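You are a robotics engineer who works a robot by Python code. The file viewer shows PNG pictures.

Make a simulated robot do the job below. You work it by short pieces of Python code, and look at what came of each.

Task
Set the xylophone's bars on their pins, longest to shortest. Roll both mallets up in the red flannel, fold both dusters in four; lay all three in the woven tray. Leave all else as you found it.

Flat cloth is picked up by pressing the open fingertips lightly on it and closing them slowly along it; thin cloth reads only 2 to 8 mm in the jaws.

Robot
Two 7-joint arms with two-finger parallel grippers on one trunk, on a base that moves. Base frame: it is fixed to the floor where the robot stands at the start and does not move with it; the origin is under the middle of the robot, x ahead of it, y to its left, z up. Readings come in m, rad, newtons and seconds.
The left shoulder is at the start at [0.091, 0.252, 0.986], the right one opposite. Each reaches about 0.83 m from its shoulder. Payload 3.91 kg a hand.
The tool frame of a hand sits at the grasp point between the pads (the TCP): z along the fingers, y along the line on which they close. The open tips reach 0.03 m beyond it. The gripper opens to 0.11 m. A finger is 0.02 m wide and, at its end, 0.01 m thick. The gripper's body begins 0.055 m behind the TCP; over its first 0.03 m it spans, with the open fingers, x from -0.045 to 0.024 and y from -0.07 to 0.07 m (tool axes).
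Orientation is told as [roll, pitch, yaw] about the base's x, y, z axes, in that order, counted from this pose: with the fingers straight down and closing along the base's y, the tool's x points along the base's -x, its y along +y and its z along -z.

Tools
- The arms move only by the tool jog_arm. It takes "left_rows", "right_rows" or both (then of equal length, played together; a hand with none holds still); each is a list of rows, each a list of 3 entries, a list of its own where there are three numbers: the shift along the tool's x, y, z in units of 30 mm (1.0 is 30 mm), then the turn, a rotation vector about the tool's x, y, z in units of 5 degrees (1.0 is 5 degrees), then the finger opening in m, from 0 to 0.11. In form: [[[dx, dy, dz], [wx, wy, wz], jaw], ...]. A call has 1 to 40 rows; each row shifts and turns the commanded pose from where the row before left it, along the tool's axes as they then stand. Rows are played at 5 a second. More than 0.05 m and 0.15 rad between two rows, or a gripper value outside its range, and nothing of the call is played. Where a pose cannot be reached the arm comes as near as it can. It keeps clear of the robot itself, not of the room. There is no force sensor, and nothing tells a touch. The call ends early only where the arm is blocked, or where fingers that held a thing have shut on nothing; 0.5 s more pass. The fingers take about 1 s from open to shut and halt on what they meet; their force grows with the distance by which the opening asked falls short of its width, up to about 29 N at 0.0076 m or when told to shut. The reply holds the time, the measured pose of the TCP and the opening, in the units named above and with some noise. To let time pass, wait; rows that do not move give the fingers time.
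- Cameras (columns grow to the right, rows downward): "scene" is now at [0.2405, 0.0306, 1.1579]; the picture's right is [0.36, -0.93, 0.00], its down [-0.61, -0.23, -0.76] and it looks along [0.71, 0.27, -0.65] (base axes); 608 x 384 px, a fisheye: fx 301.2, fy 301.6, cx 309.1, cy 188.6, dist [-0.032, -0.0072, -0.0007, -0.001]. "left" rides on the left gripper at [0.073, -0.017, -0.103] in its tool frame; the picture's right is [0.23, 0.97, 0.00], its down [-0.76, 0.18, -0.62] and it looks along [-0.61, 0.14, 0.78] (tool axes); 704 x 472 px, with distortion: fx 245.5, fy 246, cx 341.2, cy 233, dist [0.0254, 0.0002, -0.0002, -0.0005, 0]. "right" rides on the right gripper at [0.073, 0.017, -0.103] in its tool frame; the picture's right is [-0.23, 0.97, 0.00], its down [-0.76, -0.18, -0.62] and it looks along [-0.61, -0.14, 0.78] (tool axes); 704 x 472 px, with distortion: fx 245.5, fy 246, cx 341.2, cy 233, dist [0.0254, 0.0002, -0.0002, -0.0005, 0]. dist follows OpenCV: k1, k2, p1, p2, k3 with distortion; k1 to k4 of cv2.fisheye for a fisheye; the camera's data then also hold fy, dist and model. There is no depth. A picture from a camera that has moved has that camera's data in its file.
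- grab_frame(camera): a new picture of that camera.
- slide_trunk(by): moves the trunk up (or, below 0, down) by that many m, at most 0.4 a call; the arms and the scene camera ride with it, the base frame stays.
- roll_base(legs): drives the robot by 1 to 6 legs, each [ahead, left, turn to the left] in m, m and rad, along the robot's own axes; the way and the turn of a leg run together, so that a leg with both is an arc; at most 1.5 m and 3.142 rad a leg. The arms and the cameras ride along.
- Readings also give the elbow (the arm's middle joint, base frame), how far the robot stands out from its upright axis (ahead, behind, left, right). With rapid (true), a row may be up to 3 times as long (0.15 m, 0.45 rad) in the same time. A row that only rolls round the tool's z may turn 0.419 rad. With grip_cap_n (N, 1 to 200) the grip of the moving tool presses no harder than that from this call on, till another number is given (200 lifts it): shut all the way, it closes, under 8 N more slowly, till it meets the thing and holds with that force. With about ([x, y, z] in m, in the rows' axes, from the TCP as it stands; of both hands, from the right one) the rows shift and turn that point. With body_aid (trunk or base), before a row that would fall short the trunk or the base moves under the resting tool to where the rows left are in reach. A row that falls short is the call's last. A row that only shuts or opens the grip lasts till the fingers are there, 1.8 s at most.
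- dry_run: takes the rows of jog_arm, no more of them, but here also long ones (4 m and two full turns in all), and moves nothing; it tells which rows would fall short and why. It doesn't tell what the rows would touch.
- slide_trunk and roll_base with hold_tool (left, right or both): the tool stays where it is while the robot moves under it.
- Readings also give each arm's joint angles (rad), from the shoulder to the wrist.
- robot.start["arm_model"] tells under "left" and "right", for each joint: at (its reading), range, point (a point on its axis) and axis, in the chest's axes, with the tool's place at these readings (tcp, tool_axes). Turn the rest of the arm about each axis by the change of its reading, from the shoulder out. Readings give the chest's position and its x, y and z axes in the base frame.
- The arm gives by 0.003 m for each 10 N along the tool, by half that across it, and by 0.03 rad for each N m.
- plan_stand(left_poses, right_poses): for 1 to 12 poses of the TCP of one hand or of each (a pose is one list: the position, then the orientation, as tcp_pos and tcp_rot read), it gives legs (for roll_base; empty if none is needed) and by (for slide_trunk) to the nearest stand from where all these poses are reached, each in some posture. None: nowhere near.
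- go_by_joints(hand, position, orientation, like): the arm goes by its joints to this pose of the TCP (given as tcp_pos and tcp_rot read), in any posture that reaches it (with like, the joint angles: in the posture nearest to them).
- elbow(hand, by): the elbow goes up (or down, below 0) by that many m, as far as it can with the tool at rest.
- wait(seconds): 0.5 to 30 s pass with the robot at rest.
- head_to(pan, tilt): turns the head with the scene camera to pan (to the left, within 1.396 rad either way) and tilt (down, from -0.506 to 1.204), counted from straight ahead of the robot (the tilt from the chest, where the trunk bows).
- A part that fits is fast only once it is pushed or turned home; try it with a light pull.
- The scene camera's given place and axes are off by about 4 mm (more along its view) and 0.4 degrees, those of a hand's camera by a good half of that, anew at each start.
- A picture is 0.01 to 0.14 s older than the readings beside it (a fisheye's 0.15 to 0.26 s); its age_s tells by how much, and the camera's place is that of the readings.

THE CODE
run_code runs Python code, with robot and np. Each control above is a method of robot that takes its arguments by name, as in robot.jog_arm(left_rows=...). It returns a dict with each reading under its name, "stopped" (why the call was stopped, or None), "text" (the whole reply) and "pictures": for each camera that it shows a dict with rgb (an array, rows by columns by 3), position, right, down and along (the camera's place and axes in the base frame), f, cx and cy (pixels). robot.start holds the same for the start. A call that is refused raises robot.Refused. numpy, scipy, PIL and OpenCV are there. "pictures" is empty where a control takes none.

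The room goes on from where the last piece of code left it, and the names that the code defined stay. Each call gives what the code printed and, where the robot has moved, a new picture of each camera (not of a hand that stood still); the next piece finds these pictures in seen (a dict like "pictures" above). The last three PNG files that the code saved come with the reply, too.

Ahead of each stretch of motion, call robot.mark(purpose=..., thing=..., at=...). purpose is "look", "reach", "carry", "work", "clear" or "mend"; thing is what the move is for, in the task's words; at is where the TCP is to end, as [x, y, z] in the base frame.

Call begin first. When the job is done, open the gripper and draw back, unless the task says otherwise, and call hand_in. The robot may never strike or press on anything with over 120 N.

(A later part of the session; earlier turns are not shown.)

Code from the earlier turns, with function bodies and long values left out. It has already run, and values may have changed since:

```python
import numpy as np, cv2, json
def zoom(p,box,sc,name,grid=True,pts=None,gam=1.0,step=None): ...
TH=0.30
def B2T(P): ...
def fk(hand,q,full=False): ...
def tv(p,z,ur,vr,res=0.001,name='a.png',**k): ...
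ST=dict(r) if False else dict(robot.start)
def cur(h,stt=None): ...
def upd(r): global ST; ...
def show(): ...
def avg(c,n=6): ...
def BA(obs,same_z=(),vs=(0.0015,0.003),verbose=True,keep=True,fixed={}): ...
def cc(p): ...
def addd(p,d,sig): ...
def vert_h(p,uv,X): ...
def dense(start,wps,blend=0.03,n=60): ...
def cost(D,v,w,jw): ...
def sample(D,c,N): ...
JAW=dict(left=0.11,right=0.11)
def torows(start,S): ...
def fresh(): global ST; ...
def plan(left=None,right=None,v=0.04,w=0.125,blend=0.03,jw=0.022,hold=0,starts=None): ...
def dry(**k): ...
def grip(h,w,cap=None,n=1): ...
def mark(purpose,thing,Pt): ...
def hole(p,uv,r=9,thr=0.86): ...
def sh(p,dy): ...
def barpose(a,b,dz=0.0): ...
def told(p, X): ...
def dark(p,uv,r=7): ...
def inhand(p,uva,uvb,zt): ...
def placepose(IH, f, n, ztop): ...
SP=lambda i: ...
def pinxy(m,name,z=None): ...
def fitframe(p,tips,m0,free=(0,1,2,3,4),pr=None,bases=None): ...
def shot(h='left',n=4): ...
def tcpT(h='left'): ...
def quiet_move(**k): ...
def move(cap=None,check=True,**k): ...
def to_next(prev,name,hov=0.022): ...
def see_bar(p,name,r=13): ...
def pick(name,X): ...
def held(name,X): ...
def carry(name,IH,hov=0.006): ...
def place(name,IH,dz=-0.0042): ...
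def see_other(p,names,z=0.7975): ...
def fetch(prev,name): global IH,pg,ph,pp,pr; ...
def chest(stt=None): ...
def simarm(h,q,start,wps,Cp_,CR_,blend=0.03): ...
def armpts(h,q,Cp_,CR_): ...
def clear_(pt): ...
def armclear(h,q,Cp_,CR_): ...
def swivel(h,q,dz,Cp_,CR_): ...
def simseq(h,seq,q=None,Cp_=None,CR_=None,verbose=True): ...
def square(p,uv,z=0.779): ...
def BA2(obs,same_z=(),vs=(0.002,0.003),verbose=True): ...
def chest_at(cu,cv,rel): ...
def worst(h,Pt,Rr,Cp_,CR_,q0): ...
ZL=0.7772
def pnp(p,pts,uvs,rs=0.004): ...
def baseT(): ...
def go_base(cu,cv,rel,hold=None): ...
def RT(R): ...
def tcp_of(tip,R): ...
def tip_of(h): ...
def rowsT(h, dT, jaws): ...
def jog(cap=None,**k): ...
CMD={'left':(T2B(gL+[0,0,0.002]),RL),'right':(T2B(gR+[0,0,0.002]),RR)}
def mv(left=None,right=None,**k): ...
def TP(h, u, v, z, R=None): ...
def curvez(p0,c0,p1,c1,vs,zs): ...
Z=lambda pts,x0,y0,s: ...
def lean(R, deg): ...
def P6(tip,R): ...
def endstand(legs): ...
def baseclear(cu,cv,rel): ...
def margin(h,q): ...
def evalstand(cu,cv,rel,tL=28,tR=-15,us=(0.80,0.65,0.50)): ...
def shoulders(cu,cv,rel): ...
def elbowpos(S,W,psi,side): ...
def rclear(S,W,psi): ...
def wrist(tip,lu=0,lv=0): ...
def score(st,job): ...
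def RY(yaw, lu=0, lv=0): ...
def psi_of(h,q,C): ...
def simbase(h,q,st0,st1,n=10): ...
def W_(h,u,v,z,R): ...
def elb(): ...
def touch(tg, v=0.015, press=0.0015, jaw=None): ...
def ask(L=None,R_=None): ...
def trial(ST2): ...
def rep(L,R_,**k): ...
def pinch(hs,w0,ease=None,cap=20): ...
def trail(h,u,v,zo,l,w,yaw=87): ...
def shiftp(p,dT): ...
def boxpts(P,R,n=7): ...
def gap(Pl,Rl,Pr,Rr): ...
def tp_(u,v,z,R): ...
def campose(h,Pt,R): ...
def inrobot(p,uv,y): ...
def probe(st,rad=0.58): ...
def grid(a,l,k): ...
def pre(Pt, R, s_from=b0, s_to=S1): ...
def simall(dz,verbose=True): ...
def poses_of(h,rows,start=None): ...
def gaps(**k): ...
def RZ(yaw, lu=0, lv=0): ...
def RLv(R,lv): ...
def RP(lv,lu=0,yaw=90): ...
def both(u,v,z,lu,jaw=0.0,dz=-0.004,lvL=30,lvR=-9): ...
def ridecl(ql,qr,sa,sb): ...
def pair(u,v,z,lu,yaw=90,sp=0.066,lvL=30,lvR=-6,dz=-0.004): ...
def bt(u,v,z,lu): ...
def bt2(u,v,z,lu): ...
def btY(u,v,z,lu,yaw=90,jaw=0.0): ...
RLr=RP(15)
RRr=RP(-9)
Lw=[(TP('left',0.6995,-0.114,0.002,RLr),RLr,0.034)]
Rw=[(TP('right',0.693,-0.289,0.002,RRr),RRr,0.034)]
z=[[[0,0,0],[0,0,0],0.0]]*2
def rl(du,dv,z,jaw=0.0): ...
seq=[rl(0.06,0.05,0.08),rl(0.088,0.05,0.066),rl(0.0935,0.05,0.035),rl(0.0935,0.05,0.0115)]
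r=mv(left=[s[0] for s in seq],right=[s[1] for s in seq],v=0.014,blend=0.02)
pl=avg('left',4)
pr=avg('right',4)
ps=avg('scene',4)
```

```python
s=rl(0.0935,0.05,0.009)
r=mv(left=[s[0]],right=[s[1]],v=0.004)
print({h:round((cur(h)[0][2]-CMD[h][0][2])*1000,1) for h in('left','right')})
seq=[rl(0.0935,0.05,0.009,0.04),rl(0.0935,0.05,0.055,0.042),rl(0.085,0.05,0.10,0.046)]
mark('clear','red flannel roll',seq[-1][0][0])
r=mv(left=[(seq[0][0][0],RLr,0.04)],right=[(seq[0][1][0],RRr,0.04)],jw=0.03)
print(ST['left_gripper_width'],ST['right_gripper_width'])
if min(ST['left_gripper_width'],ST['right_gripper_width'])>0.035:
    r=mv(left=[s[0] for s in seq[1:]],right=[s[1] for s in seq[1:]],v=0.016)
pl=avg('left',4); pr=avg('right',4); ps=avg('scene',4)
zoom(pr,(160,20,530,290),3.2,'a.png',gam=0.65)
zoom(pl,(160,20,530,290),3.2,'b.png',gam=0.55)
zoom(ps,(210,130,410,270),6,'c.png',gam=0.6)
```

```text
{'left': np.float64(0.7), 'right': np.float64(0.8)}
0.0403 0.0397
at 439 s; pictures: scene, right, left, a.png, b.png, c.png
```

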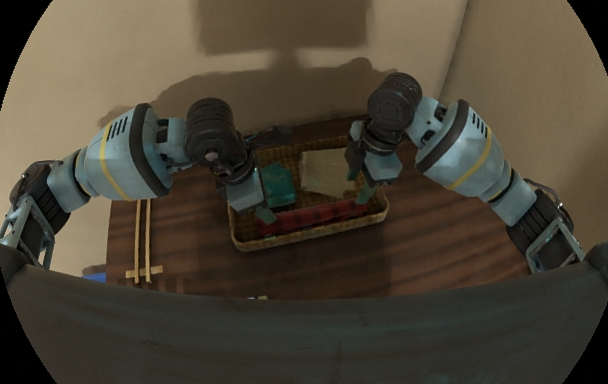

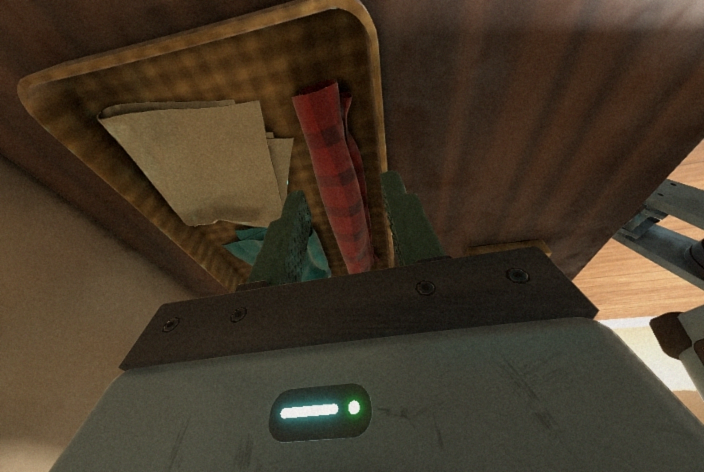

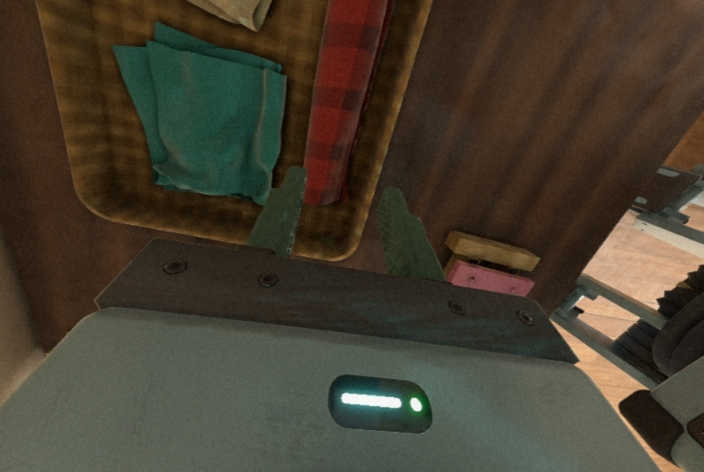

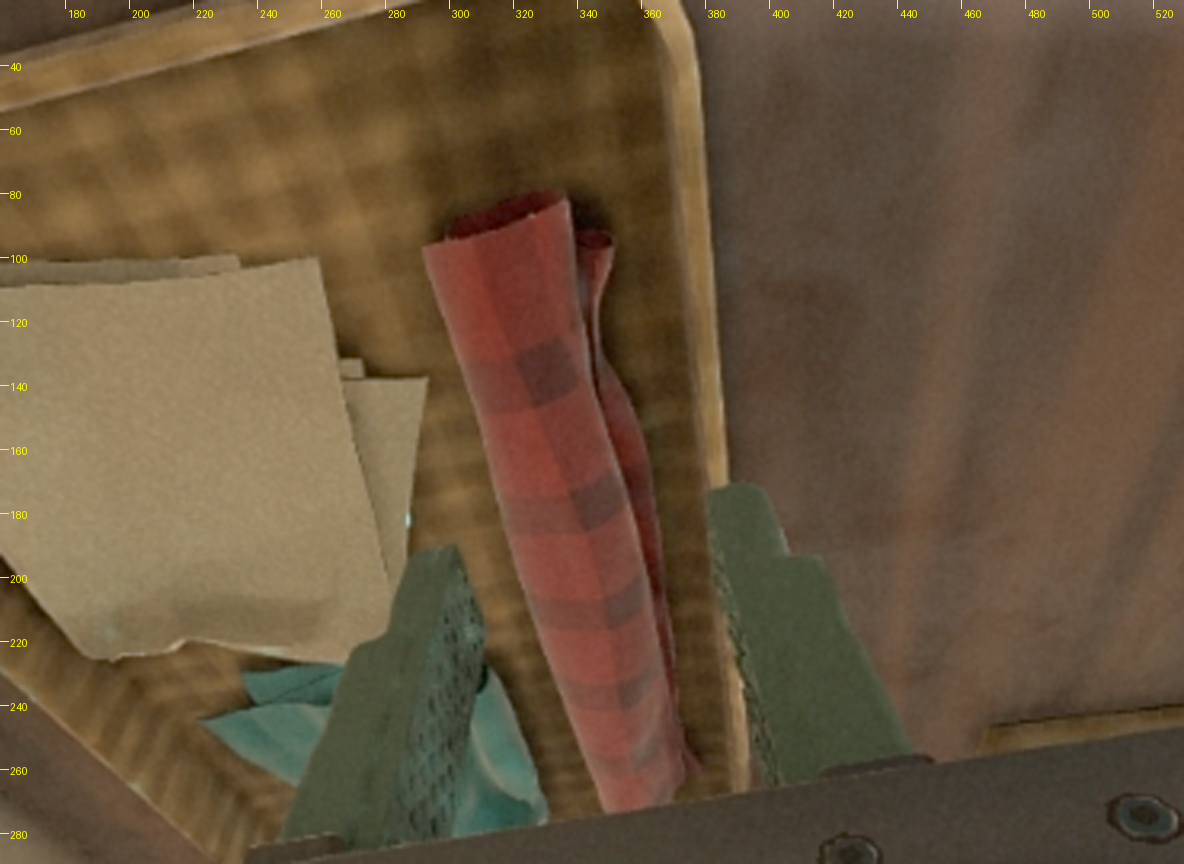

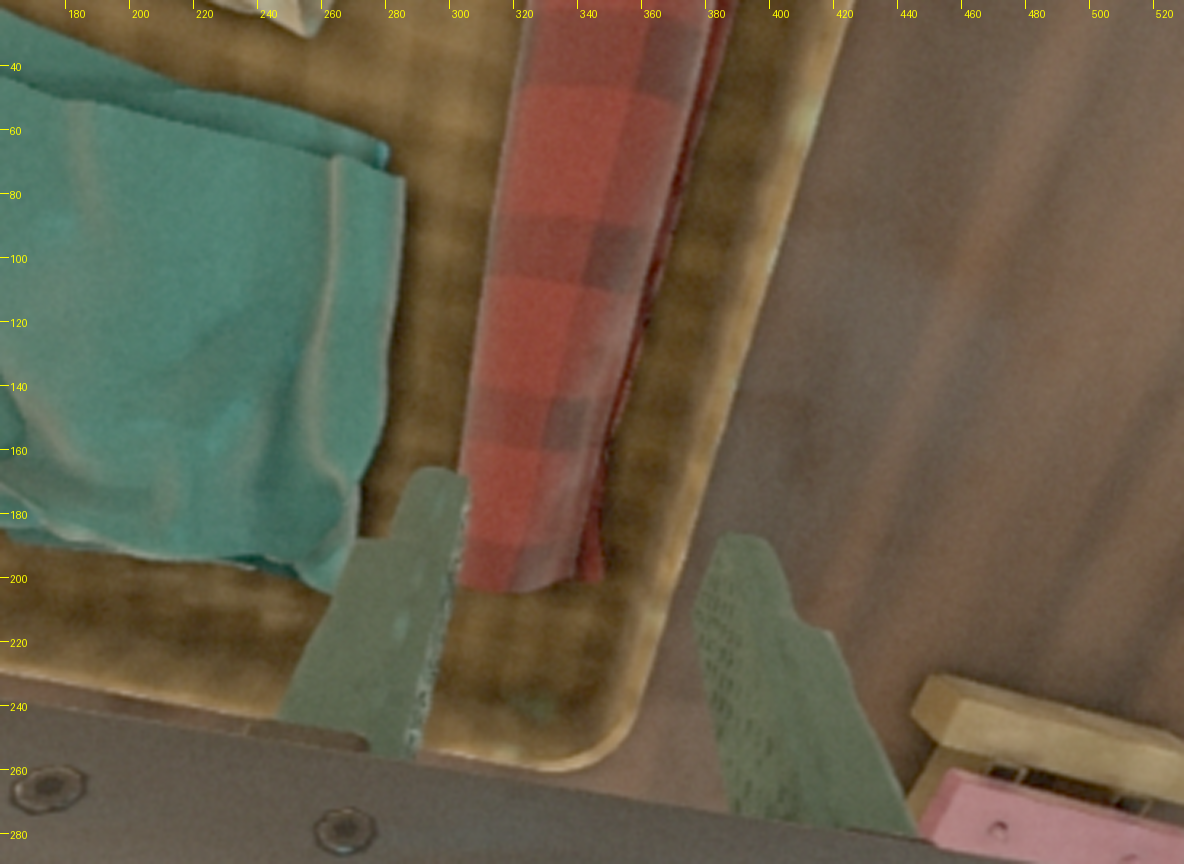

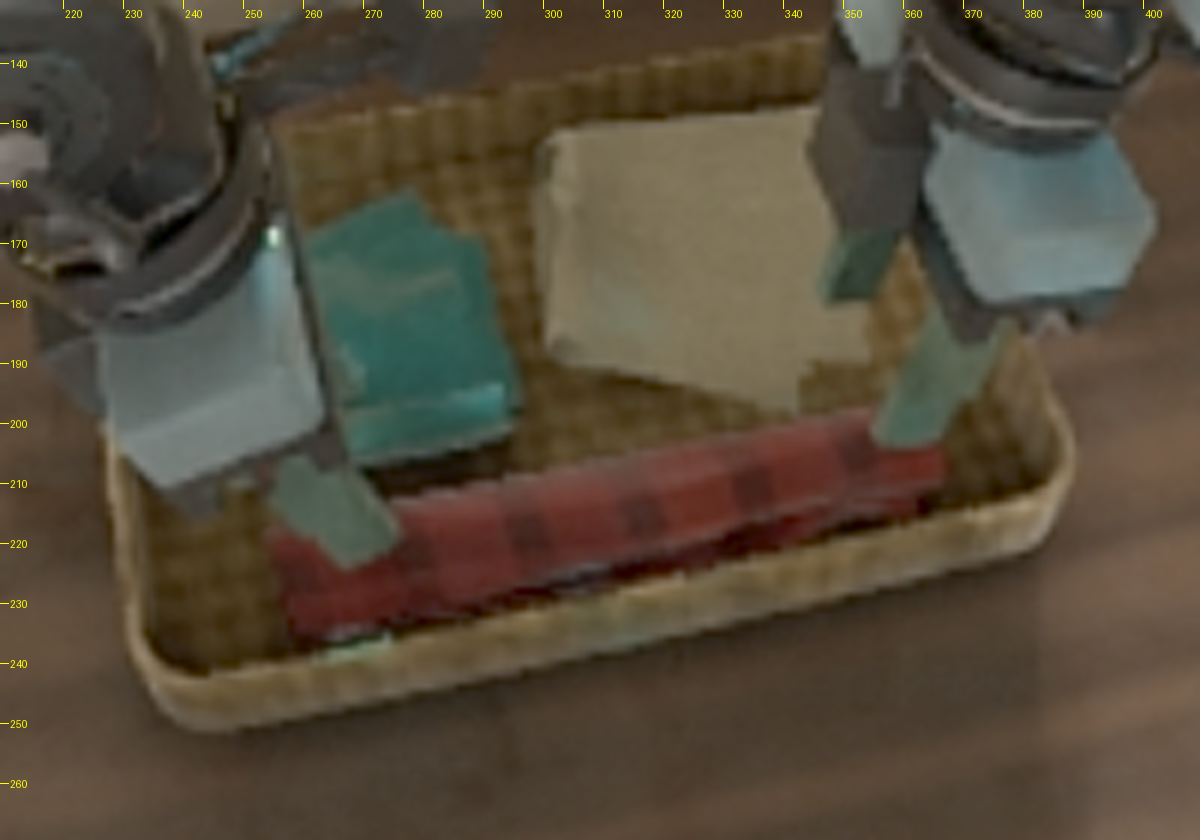

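```python
pl=avg('left',8); pr=avg('right',8); ps=avg('scene',8)
tv(pl,ZL+0.010,(0.72,1.02),(-0.24,0.05),0.0003,'a.png')
tv(pr,0.774+0.010,(0.72,1.02),(-0.35,-0.06),0.0003,'b.png')
zoom(pl,(100,10,300,215),5,'c.png',gam=0.6)
```

```text
at 439 s; pictures: a.png, b.png, c.png
```

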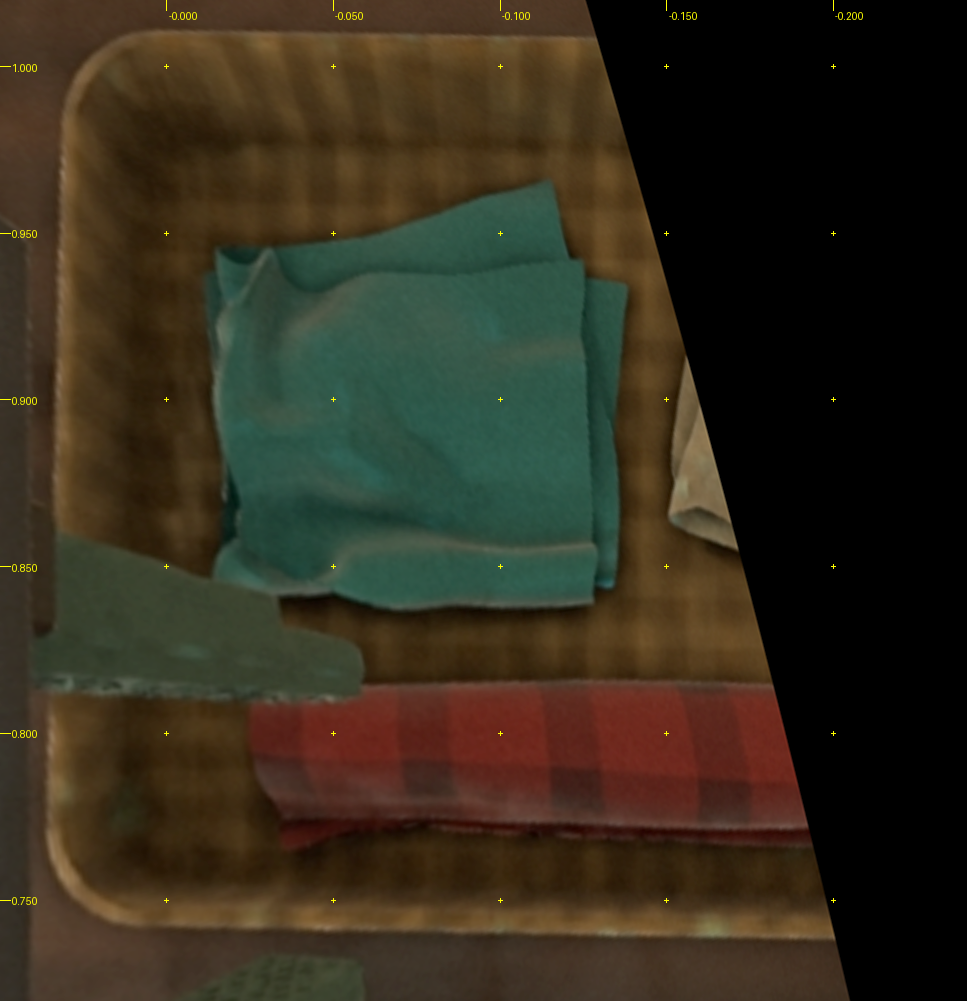

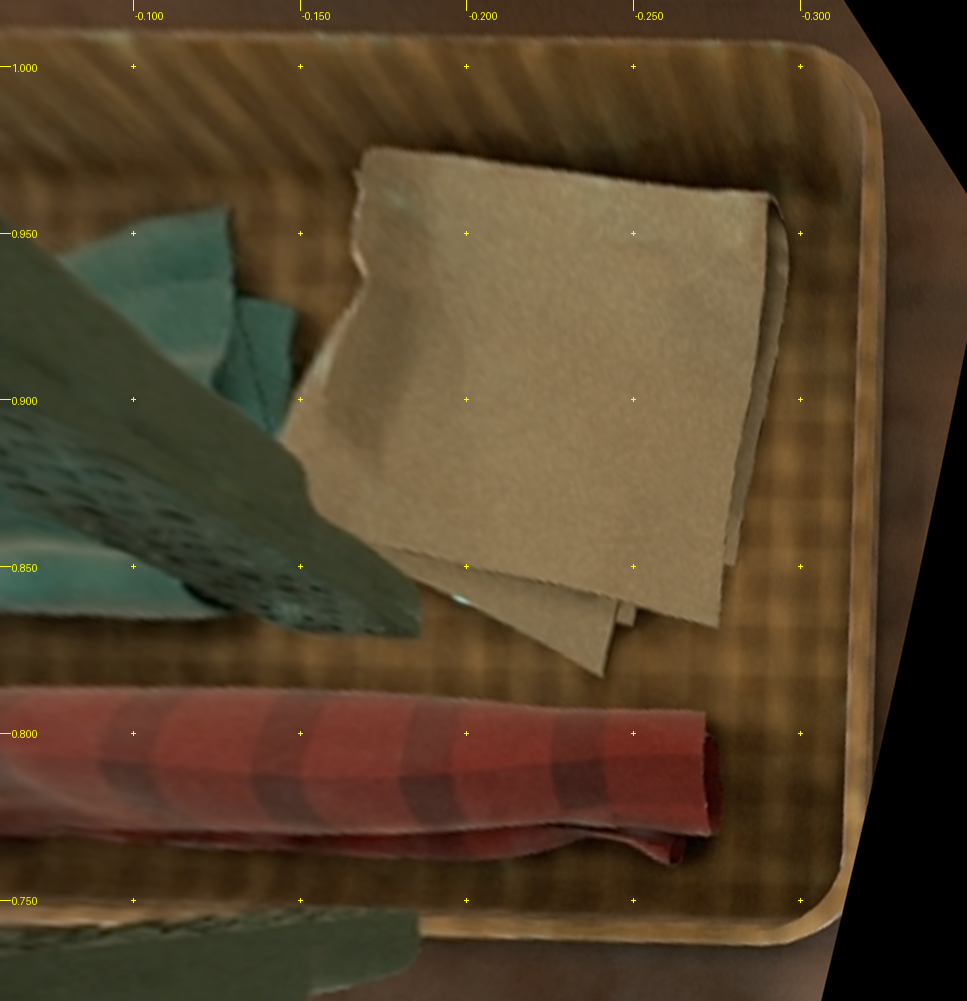

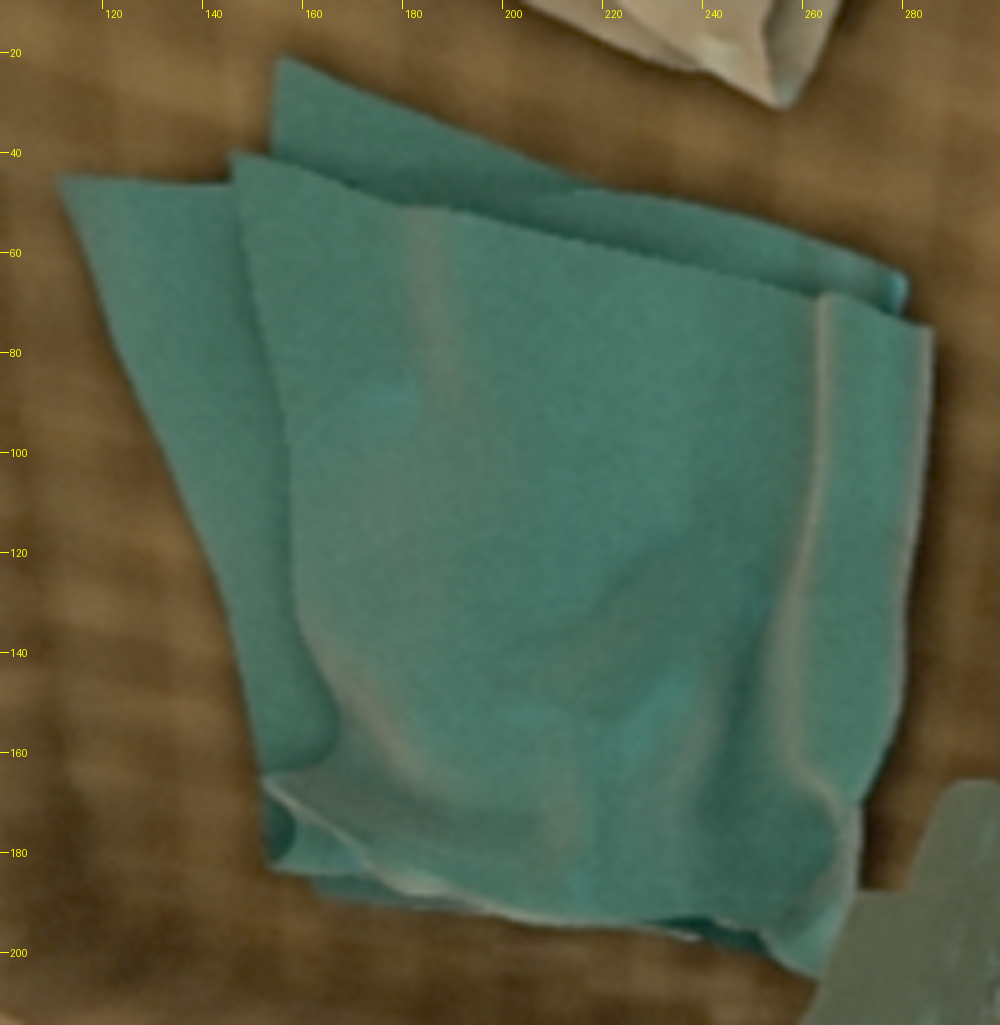

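```python
Lw=[(TP('left',0.765,-0.03,0.21,RP(15,8)),RP(15,8),0.08)]; Rw=[(TP('right',0.76,-0.24,0.21,RP(-9,8)),RP(-9,8),0.08)]
ql=simseq('left',[x[:2] for x in Lw]); qr=simseq('right',[x[:2] for x in Rw])
b=baseT(); S5=(b[0]-0.2*np.cos(b[2]),b[1]-0.2*np.sin(b[2]),b[2]); print(S5)
ridecl(ql,qr,b,S5); dry(left=Lw,right=Rw,v=0.03);
```

```text
l [ 0.761 -0.022  1.019] q [ 1.75  0.7  -1.31  2.2  -1.79  1.53  0.13] el [0.76 0.33 1.14] clear 0.250 err 0.000
r [ 0.756 -0.245  1.013] q [ 1.42  0.49 -0.88  1.94  1.23 -1.89 -0.64] el [ 0.55 -0.48  1.05] clear 0.108 err 0.000
(np.float64(0.14662608587223006), np.float64(0.03085138091298598), -0.249)
ride base/L/R [(0.053, 0.268, 0.109), (0.054, 0.307, 0.119), (0.052, 0.345, 0.112), (0.055, 0.384, 0.093), (0.051, 0.423, 0.074), (0.057, 0.462, 0.059)]
left rides to [0.572 0.029 1.018]
right rides to [ 0.568 -0.193  1.012]
6 rows: every row is in reach
at 439 s; pictures: scene
```

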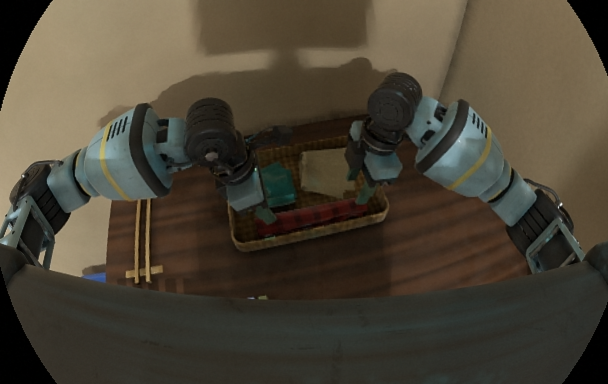

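```python
print(B2T([0,0,0]),TH)
mark('clear','woven tray',Lw[-1][0])
r=mv(left=Lw,right=Rw,v=0.03,cap=200)
show()
```

```text
[0. 0. 0.] 0.3
left T [ 0.7613 -0.022   1.0192] rpy [-7.9 14.9 88. ] w 0.0781 q [1.749, 0.698, -1.309, 2.199, -1.782, 1.527, 0.131] el [0.755  0.3295 1.1422]
right T [ 0.7558 -0.2446  1.0137] rpy [-7.9 -8.8 91.2] w 0.0806 q [1.527, 0.555, -1.019, 1.943, 1.311, -1.78, -0.604] el [ 0.5483 -0.4941  1.082 ]
base [ 0.3405 -0.0184] -0.249 chest [0.3562, 0.0818, 1.1946] t 441.1
at 441 s; pictures: scene, right, left
```

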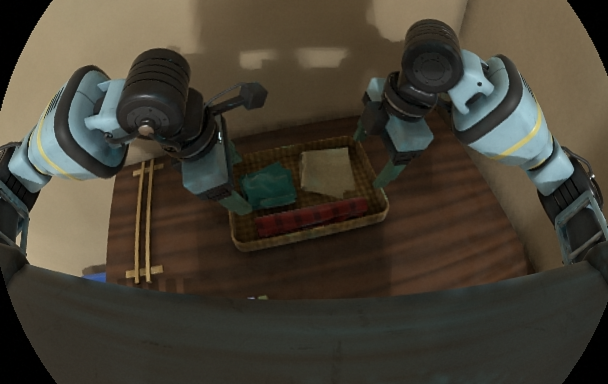

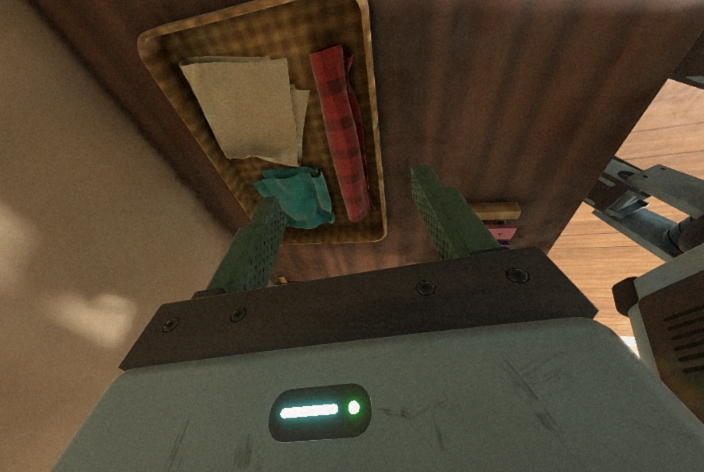

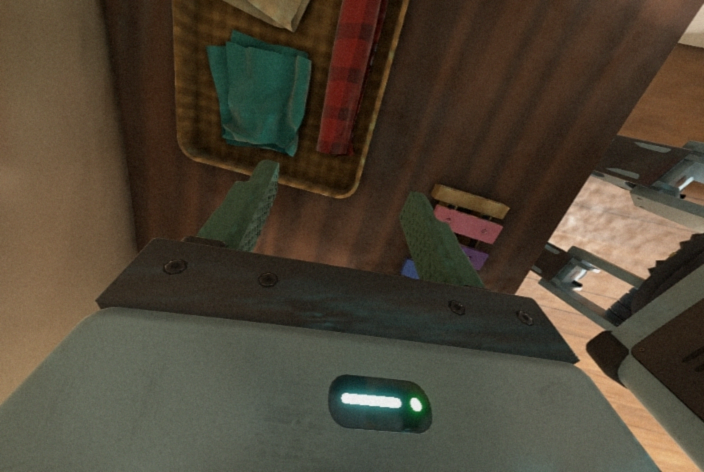

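```python
ql=np.array(ST['left_joint angles']); qr=np.array(ST['right_joint angles'])
S5=(0.15,0.05,-0.2)
ridecl(ql,qr,baseT(),S5)
ok=True
for s in np.linspace(0,1,6):
    st=np.array(baseT())*(1-s)+np.array(S5)*s; C=chest_at(*st)
    ok&=min(baseclear(*st),armclear('left',ql,*C),armclear('right',qr,*C))>0.04
if ok:
    C=chest_at(*S5); P,R=fk('left',ql); mark('clear','woven tray',B2T(C[0]+C[1]@P))
    go_base(*S5); CMD['left']=CMD['right']=None
    ps=avg('scene',6); pl=avg('left',4); pr=avg('right',4)
    zoom(ps,(60,90,440,310),3.2,'a.png',gam=0.7)
    tv(ps,ZL+0.01,(0.45,1.10),(-0.65,0.40),0.0009,'b.png')
    p0=robot.start['pictures']['scene']; zoom(p0,(0,0,608,384),2,'c.png',gam=0.8)
```

```text
ride base/L/R [(0.053, 0.268, 0.092), (0.05, 0.31, 0.108), (0.041, 0.351, 0.117), (0.044, 0.393, 0.105), (0.027, 0.434, 0.095), (0.039, 0.476, 0.084)]
left rides to [0.575 0.069 1.018]
right rides to [ 0.582 -0.153  1.012]
at 441 s; pictures: none, as the robot has not moved
```

```python
S5=(0.155,0.05,-0.249)
ridecl(ql,qr,baseT(),S5)
ok=True
for s in np.linspace(0,1,11):
    st=np.array(baseT())*(1-s)+np.array(S5)*s; C=chest_at(*st)
    ok&=min(baseclear(*st),armclear('left',ql,*C),armclear('right',qr,*C))>0.04
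print(ok)
if ok:
    C=chest_at(*S5); P,R=fk('left',ql); mark('clear','woven tray',B2T(C[0]+C[1]@P))
    go_base(*S5); CMD['left']=CMD['right']=None
    ps=avg('scene',6); pl=avg('left',4); pr=avg('right',4)
    zoom(ps,(60,90,440,310),3.2,'a.png',gam=0.7)
    tv(ps,ZL+0.01,(0.45,1.10),(-0.65,0.40),0.0009,'b.png')
    p0=robot.start['pictures']['scene']; zoom(p0,(0,0,608,384),2,'c.png',gam=0.8)
```

```text
ride base/L/R [(0.053, 0.268, 0.092), (0.05, 0.305, 0.106), (0.044, 0.342, 0.11), (0.043, 0.379, 0.094), (0.035, 0.416, 0.078), (0.037, 0.453, 0.065)]
left rides to [0.581 0.048 1.018]
right rides to [ 0.576 -0.174  1.012]
False
at 441 s; pictures: none, as the robot has not moved
```

```python
b=baseT(); S5=(b[0]-0.18*np.cos(b[2]),b[1]-0.18*np.sin(b[2]),b[2])
ridecl(ql,qr,b,S5)
ok=True
for s in np.linspace(0,1,11):
    st=np.array(b)*(1-s)+np.array(S5)*s; C=chest_at(*st)
    ok&=min(baseclear(*st),armclear('left',ql,*C),armclear('right',qr,*C))>0.04
print(ok)
if ok:
    C=chest_at(*S5); P,R=fk('left',ql); mark('clear','woven tray',B2T(C[0]+C[1]@P))
    go_base(*S5); CMD['left']=CMD['right']=None
    ps=avg('scene',6); pl=avg('left',4); pr=avg('right',4)
    zoom(ps,(60,90,440,310),3.2,'a.png',gam=0.7)
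    tv(ps,ZL+0.01,(0.45,1.10),(-0.65,0.40),0.0009,'b.png')
    p0=robot.start['pictures']['scene']; zoom(p0,(0,0,608,384),2,'c.png',gam=0.8)
```

```text
ride base/L/R [(0.053, 0.268, 0.092), (0.053, 0.303, 0.101), (0.054, 0.338, 0.106), (0.052, 0.373, 0.089), (0.054, 0.408, 0.072), (0.052, 0.442, 0.052)]
left rides to [0.592 0.024 1.018]
right rides to [ 0.587 -0.198  1.012]
True
{'legs': [[-0.18, 1.0073081716255401e-17, 0.0]]} ['stands out: [0.52, 0.28, 0.51, 0.48]']
at 443 s; pictures: scene, right, left, a.png, b.png, c.png
```

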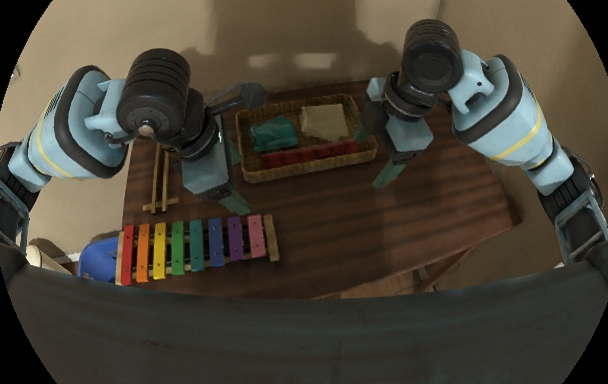

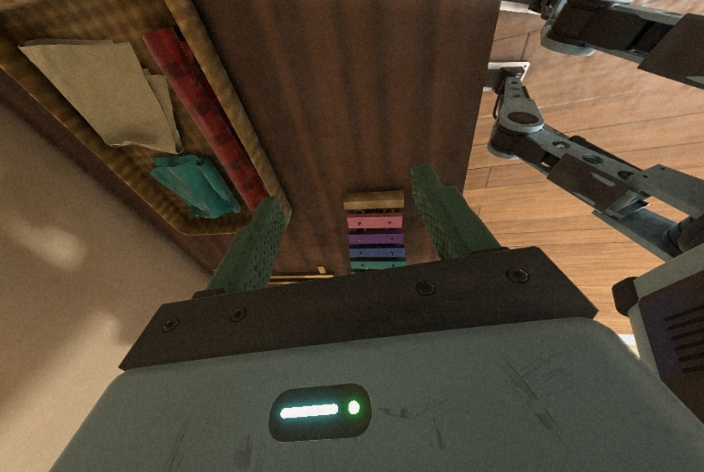

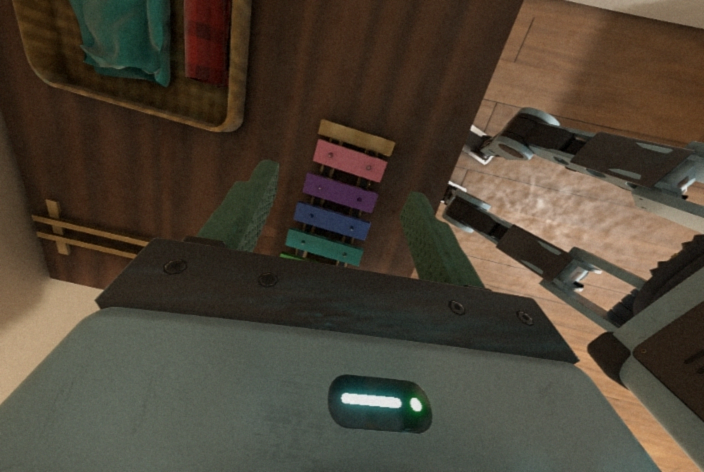

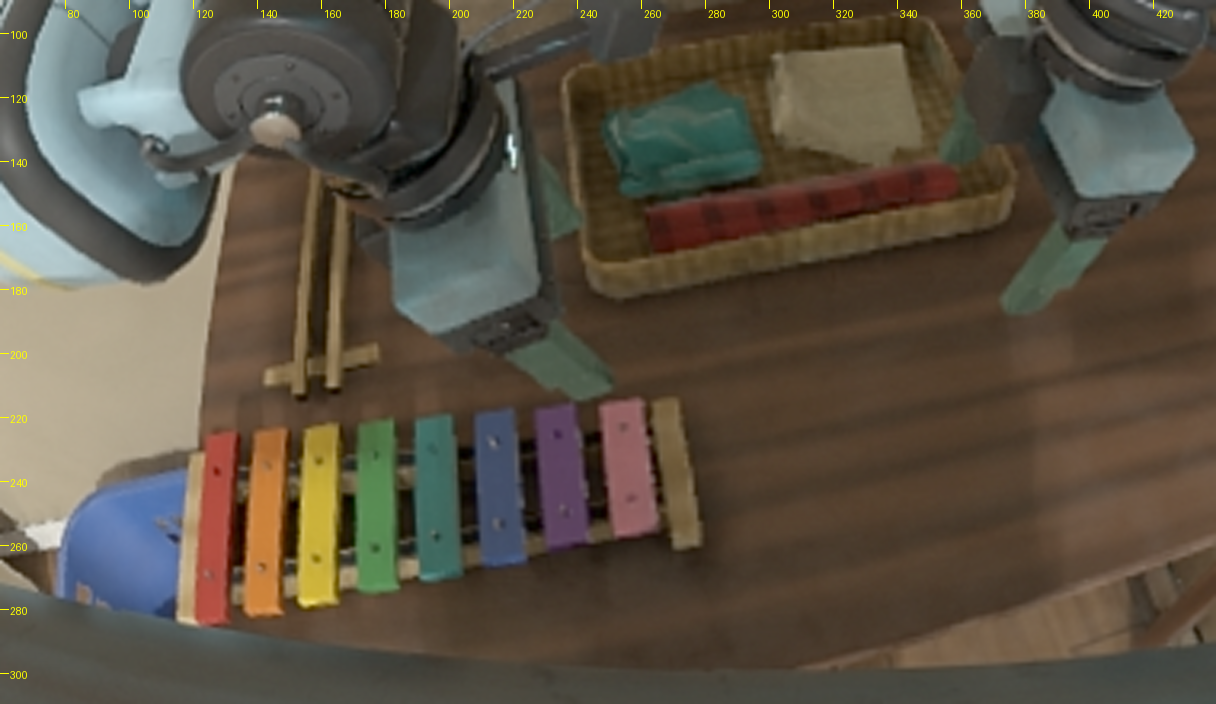

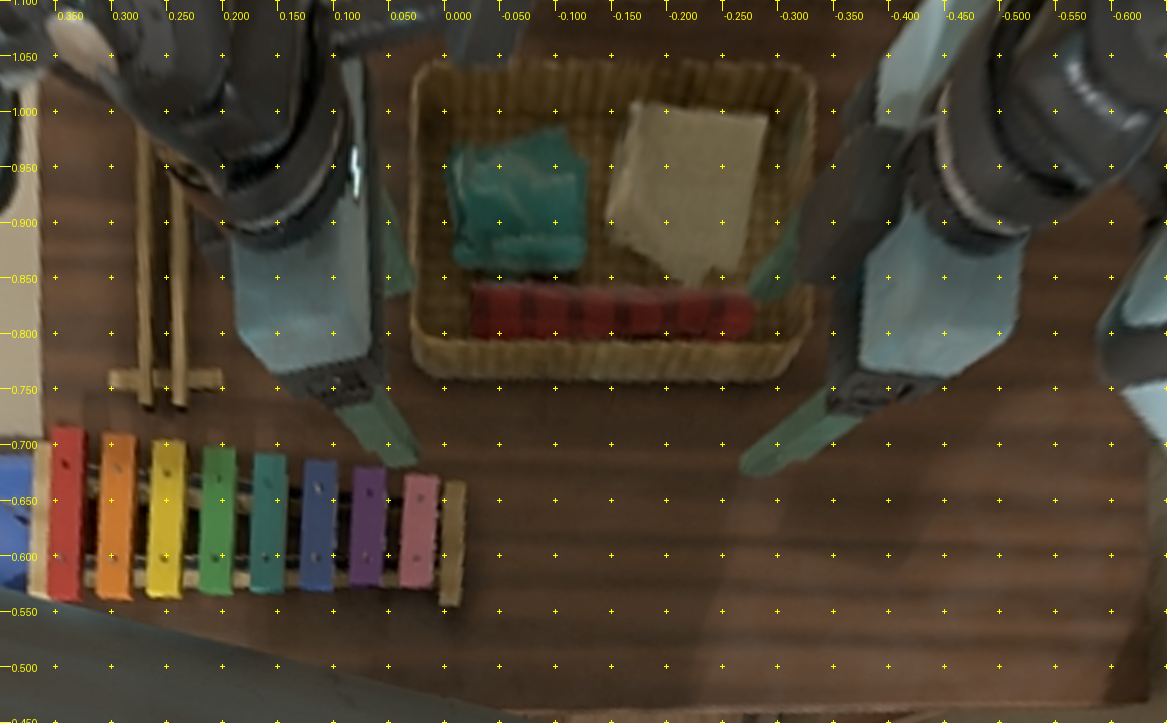

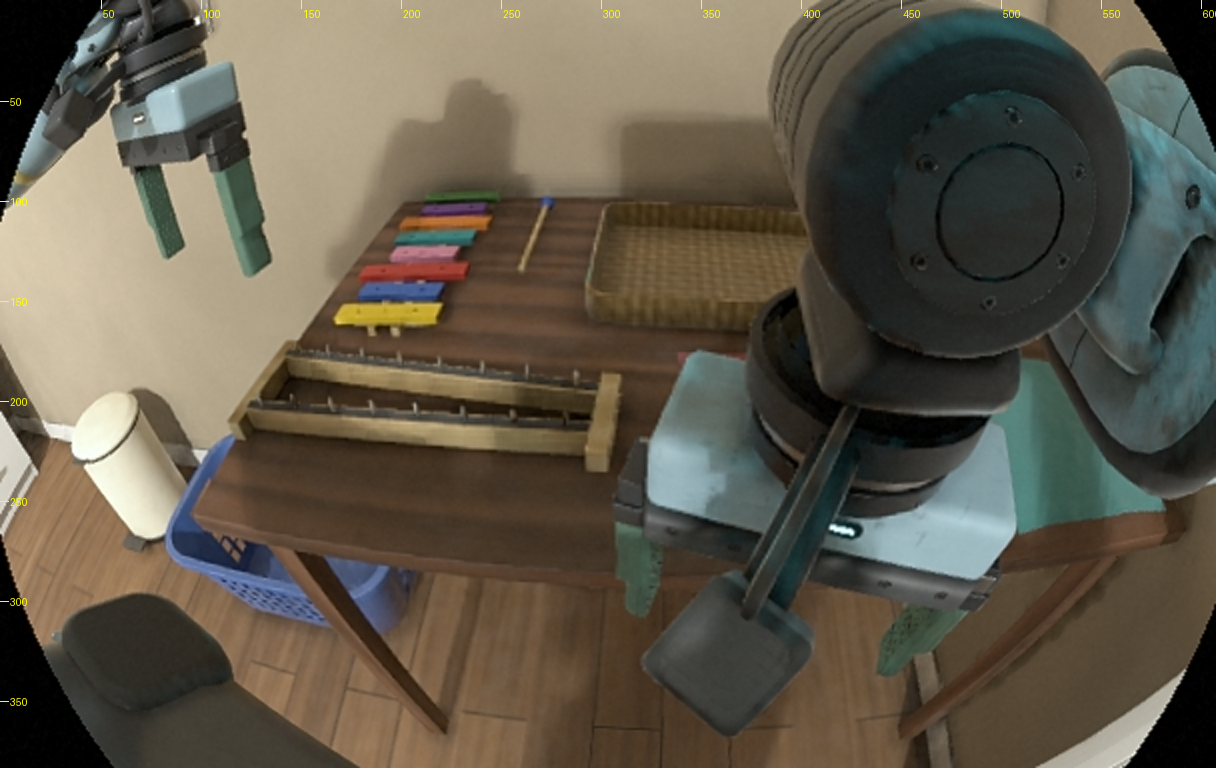

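```python
tv(p0,ZL+0.01,(0.45,1.10),(-0.65,0.40),0.0009,'a.png')
zoom(avg('scene',8),(105,200,290,295),6.5,'b.png',gam=0.8)
print(ST['left_gripper_width'],ST['right_gripper_width'])
```

```text
0.0781 0.0806
at 443 s; pictures: a.png, b.png
```

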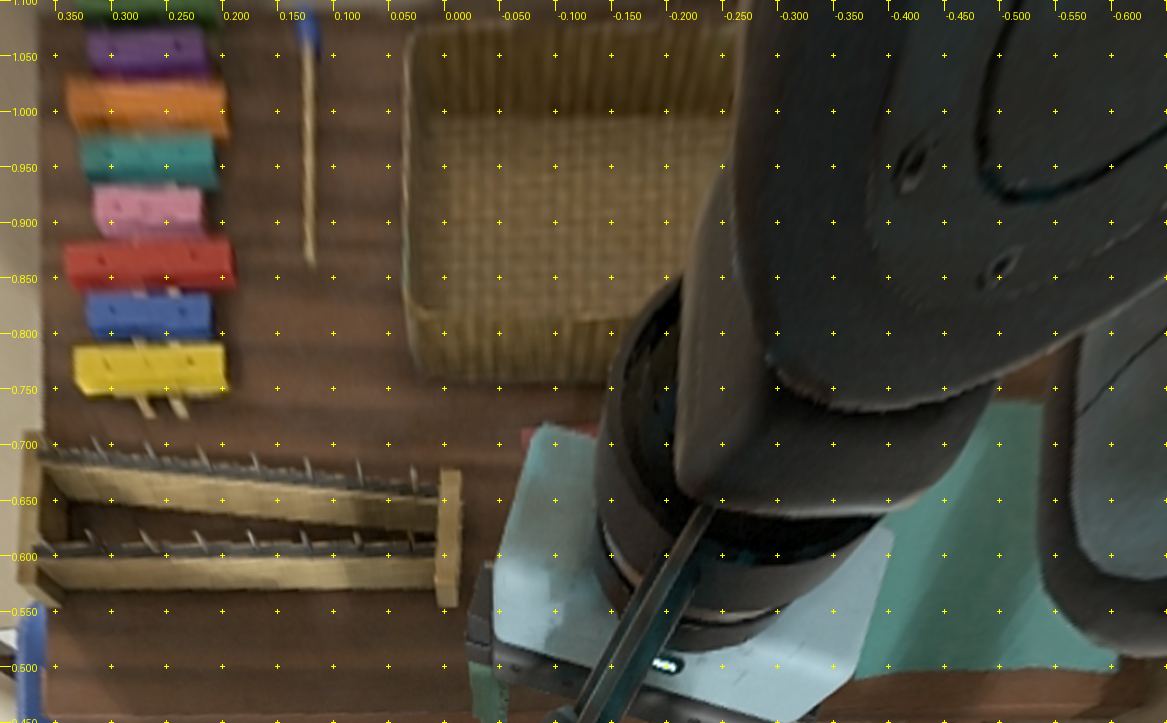

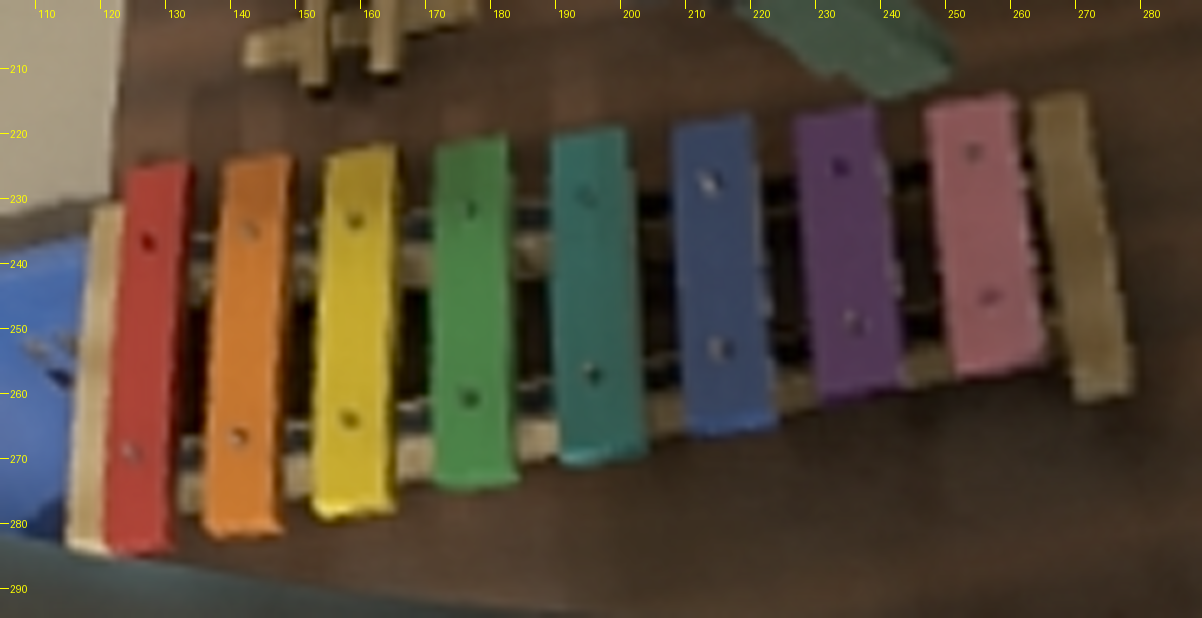

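Request:
hand_in()

```text
Handed in.
```

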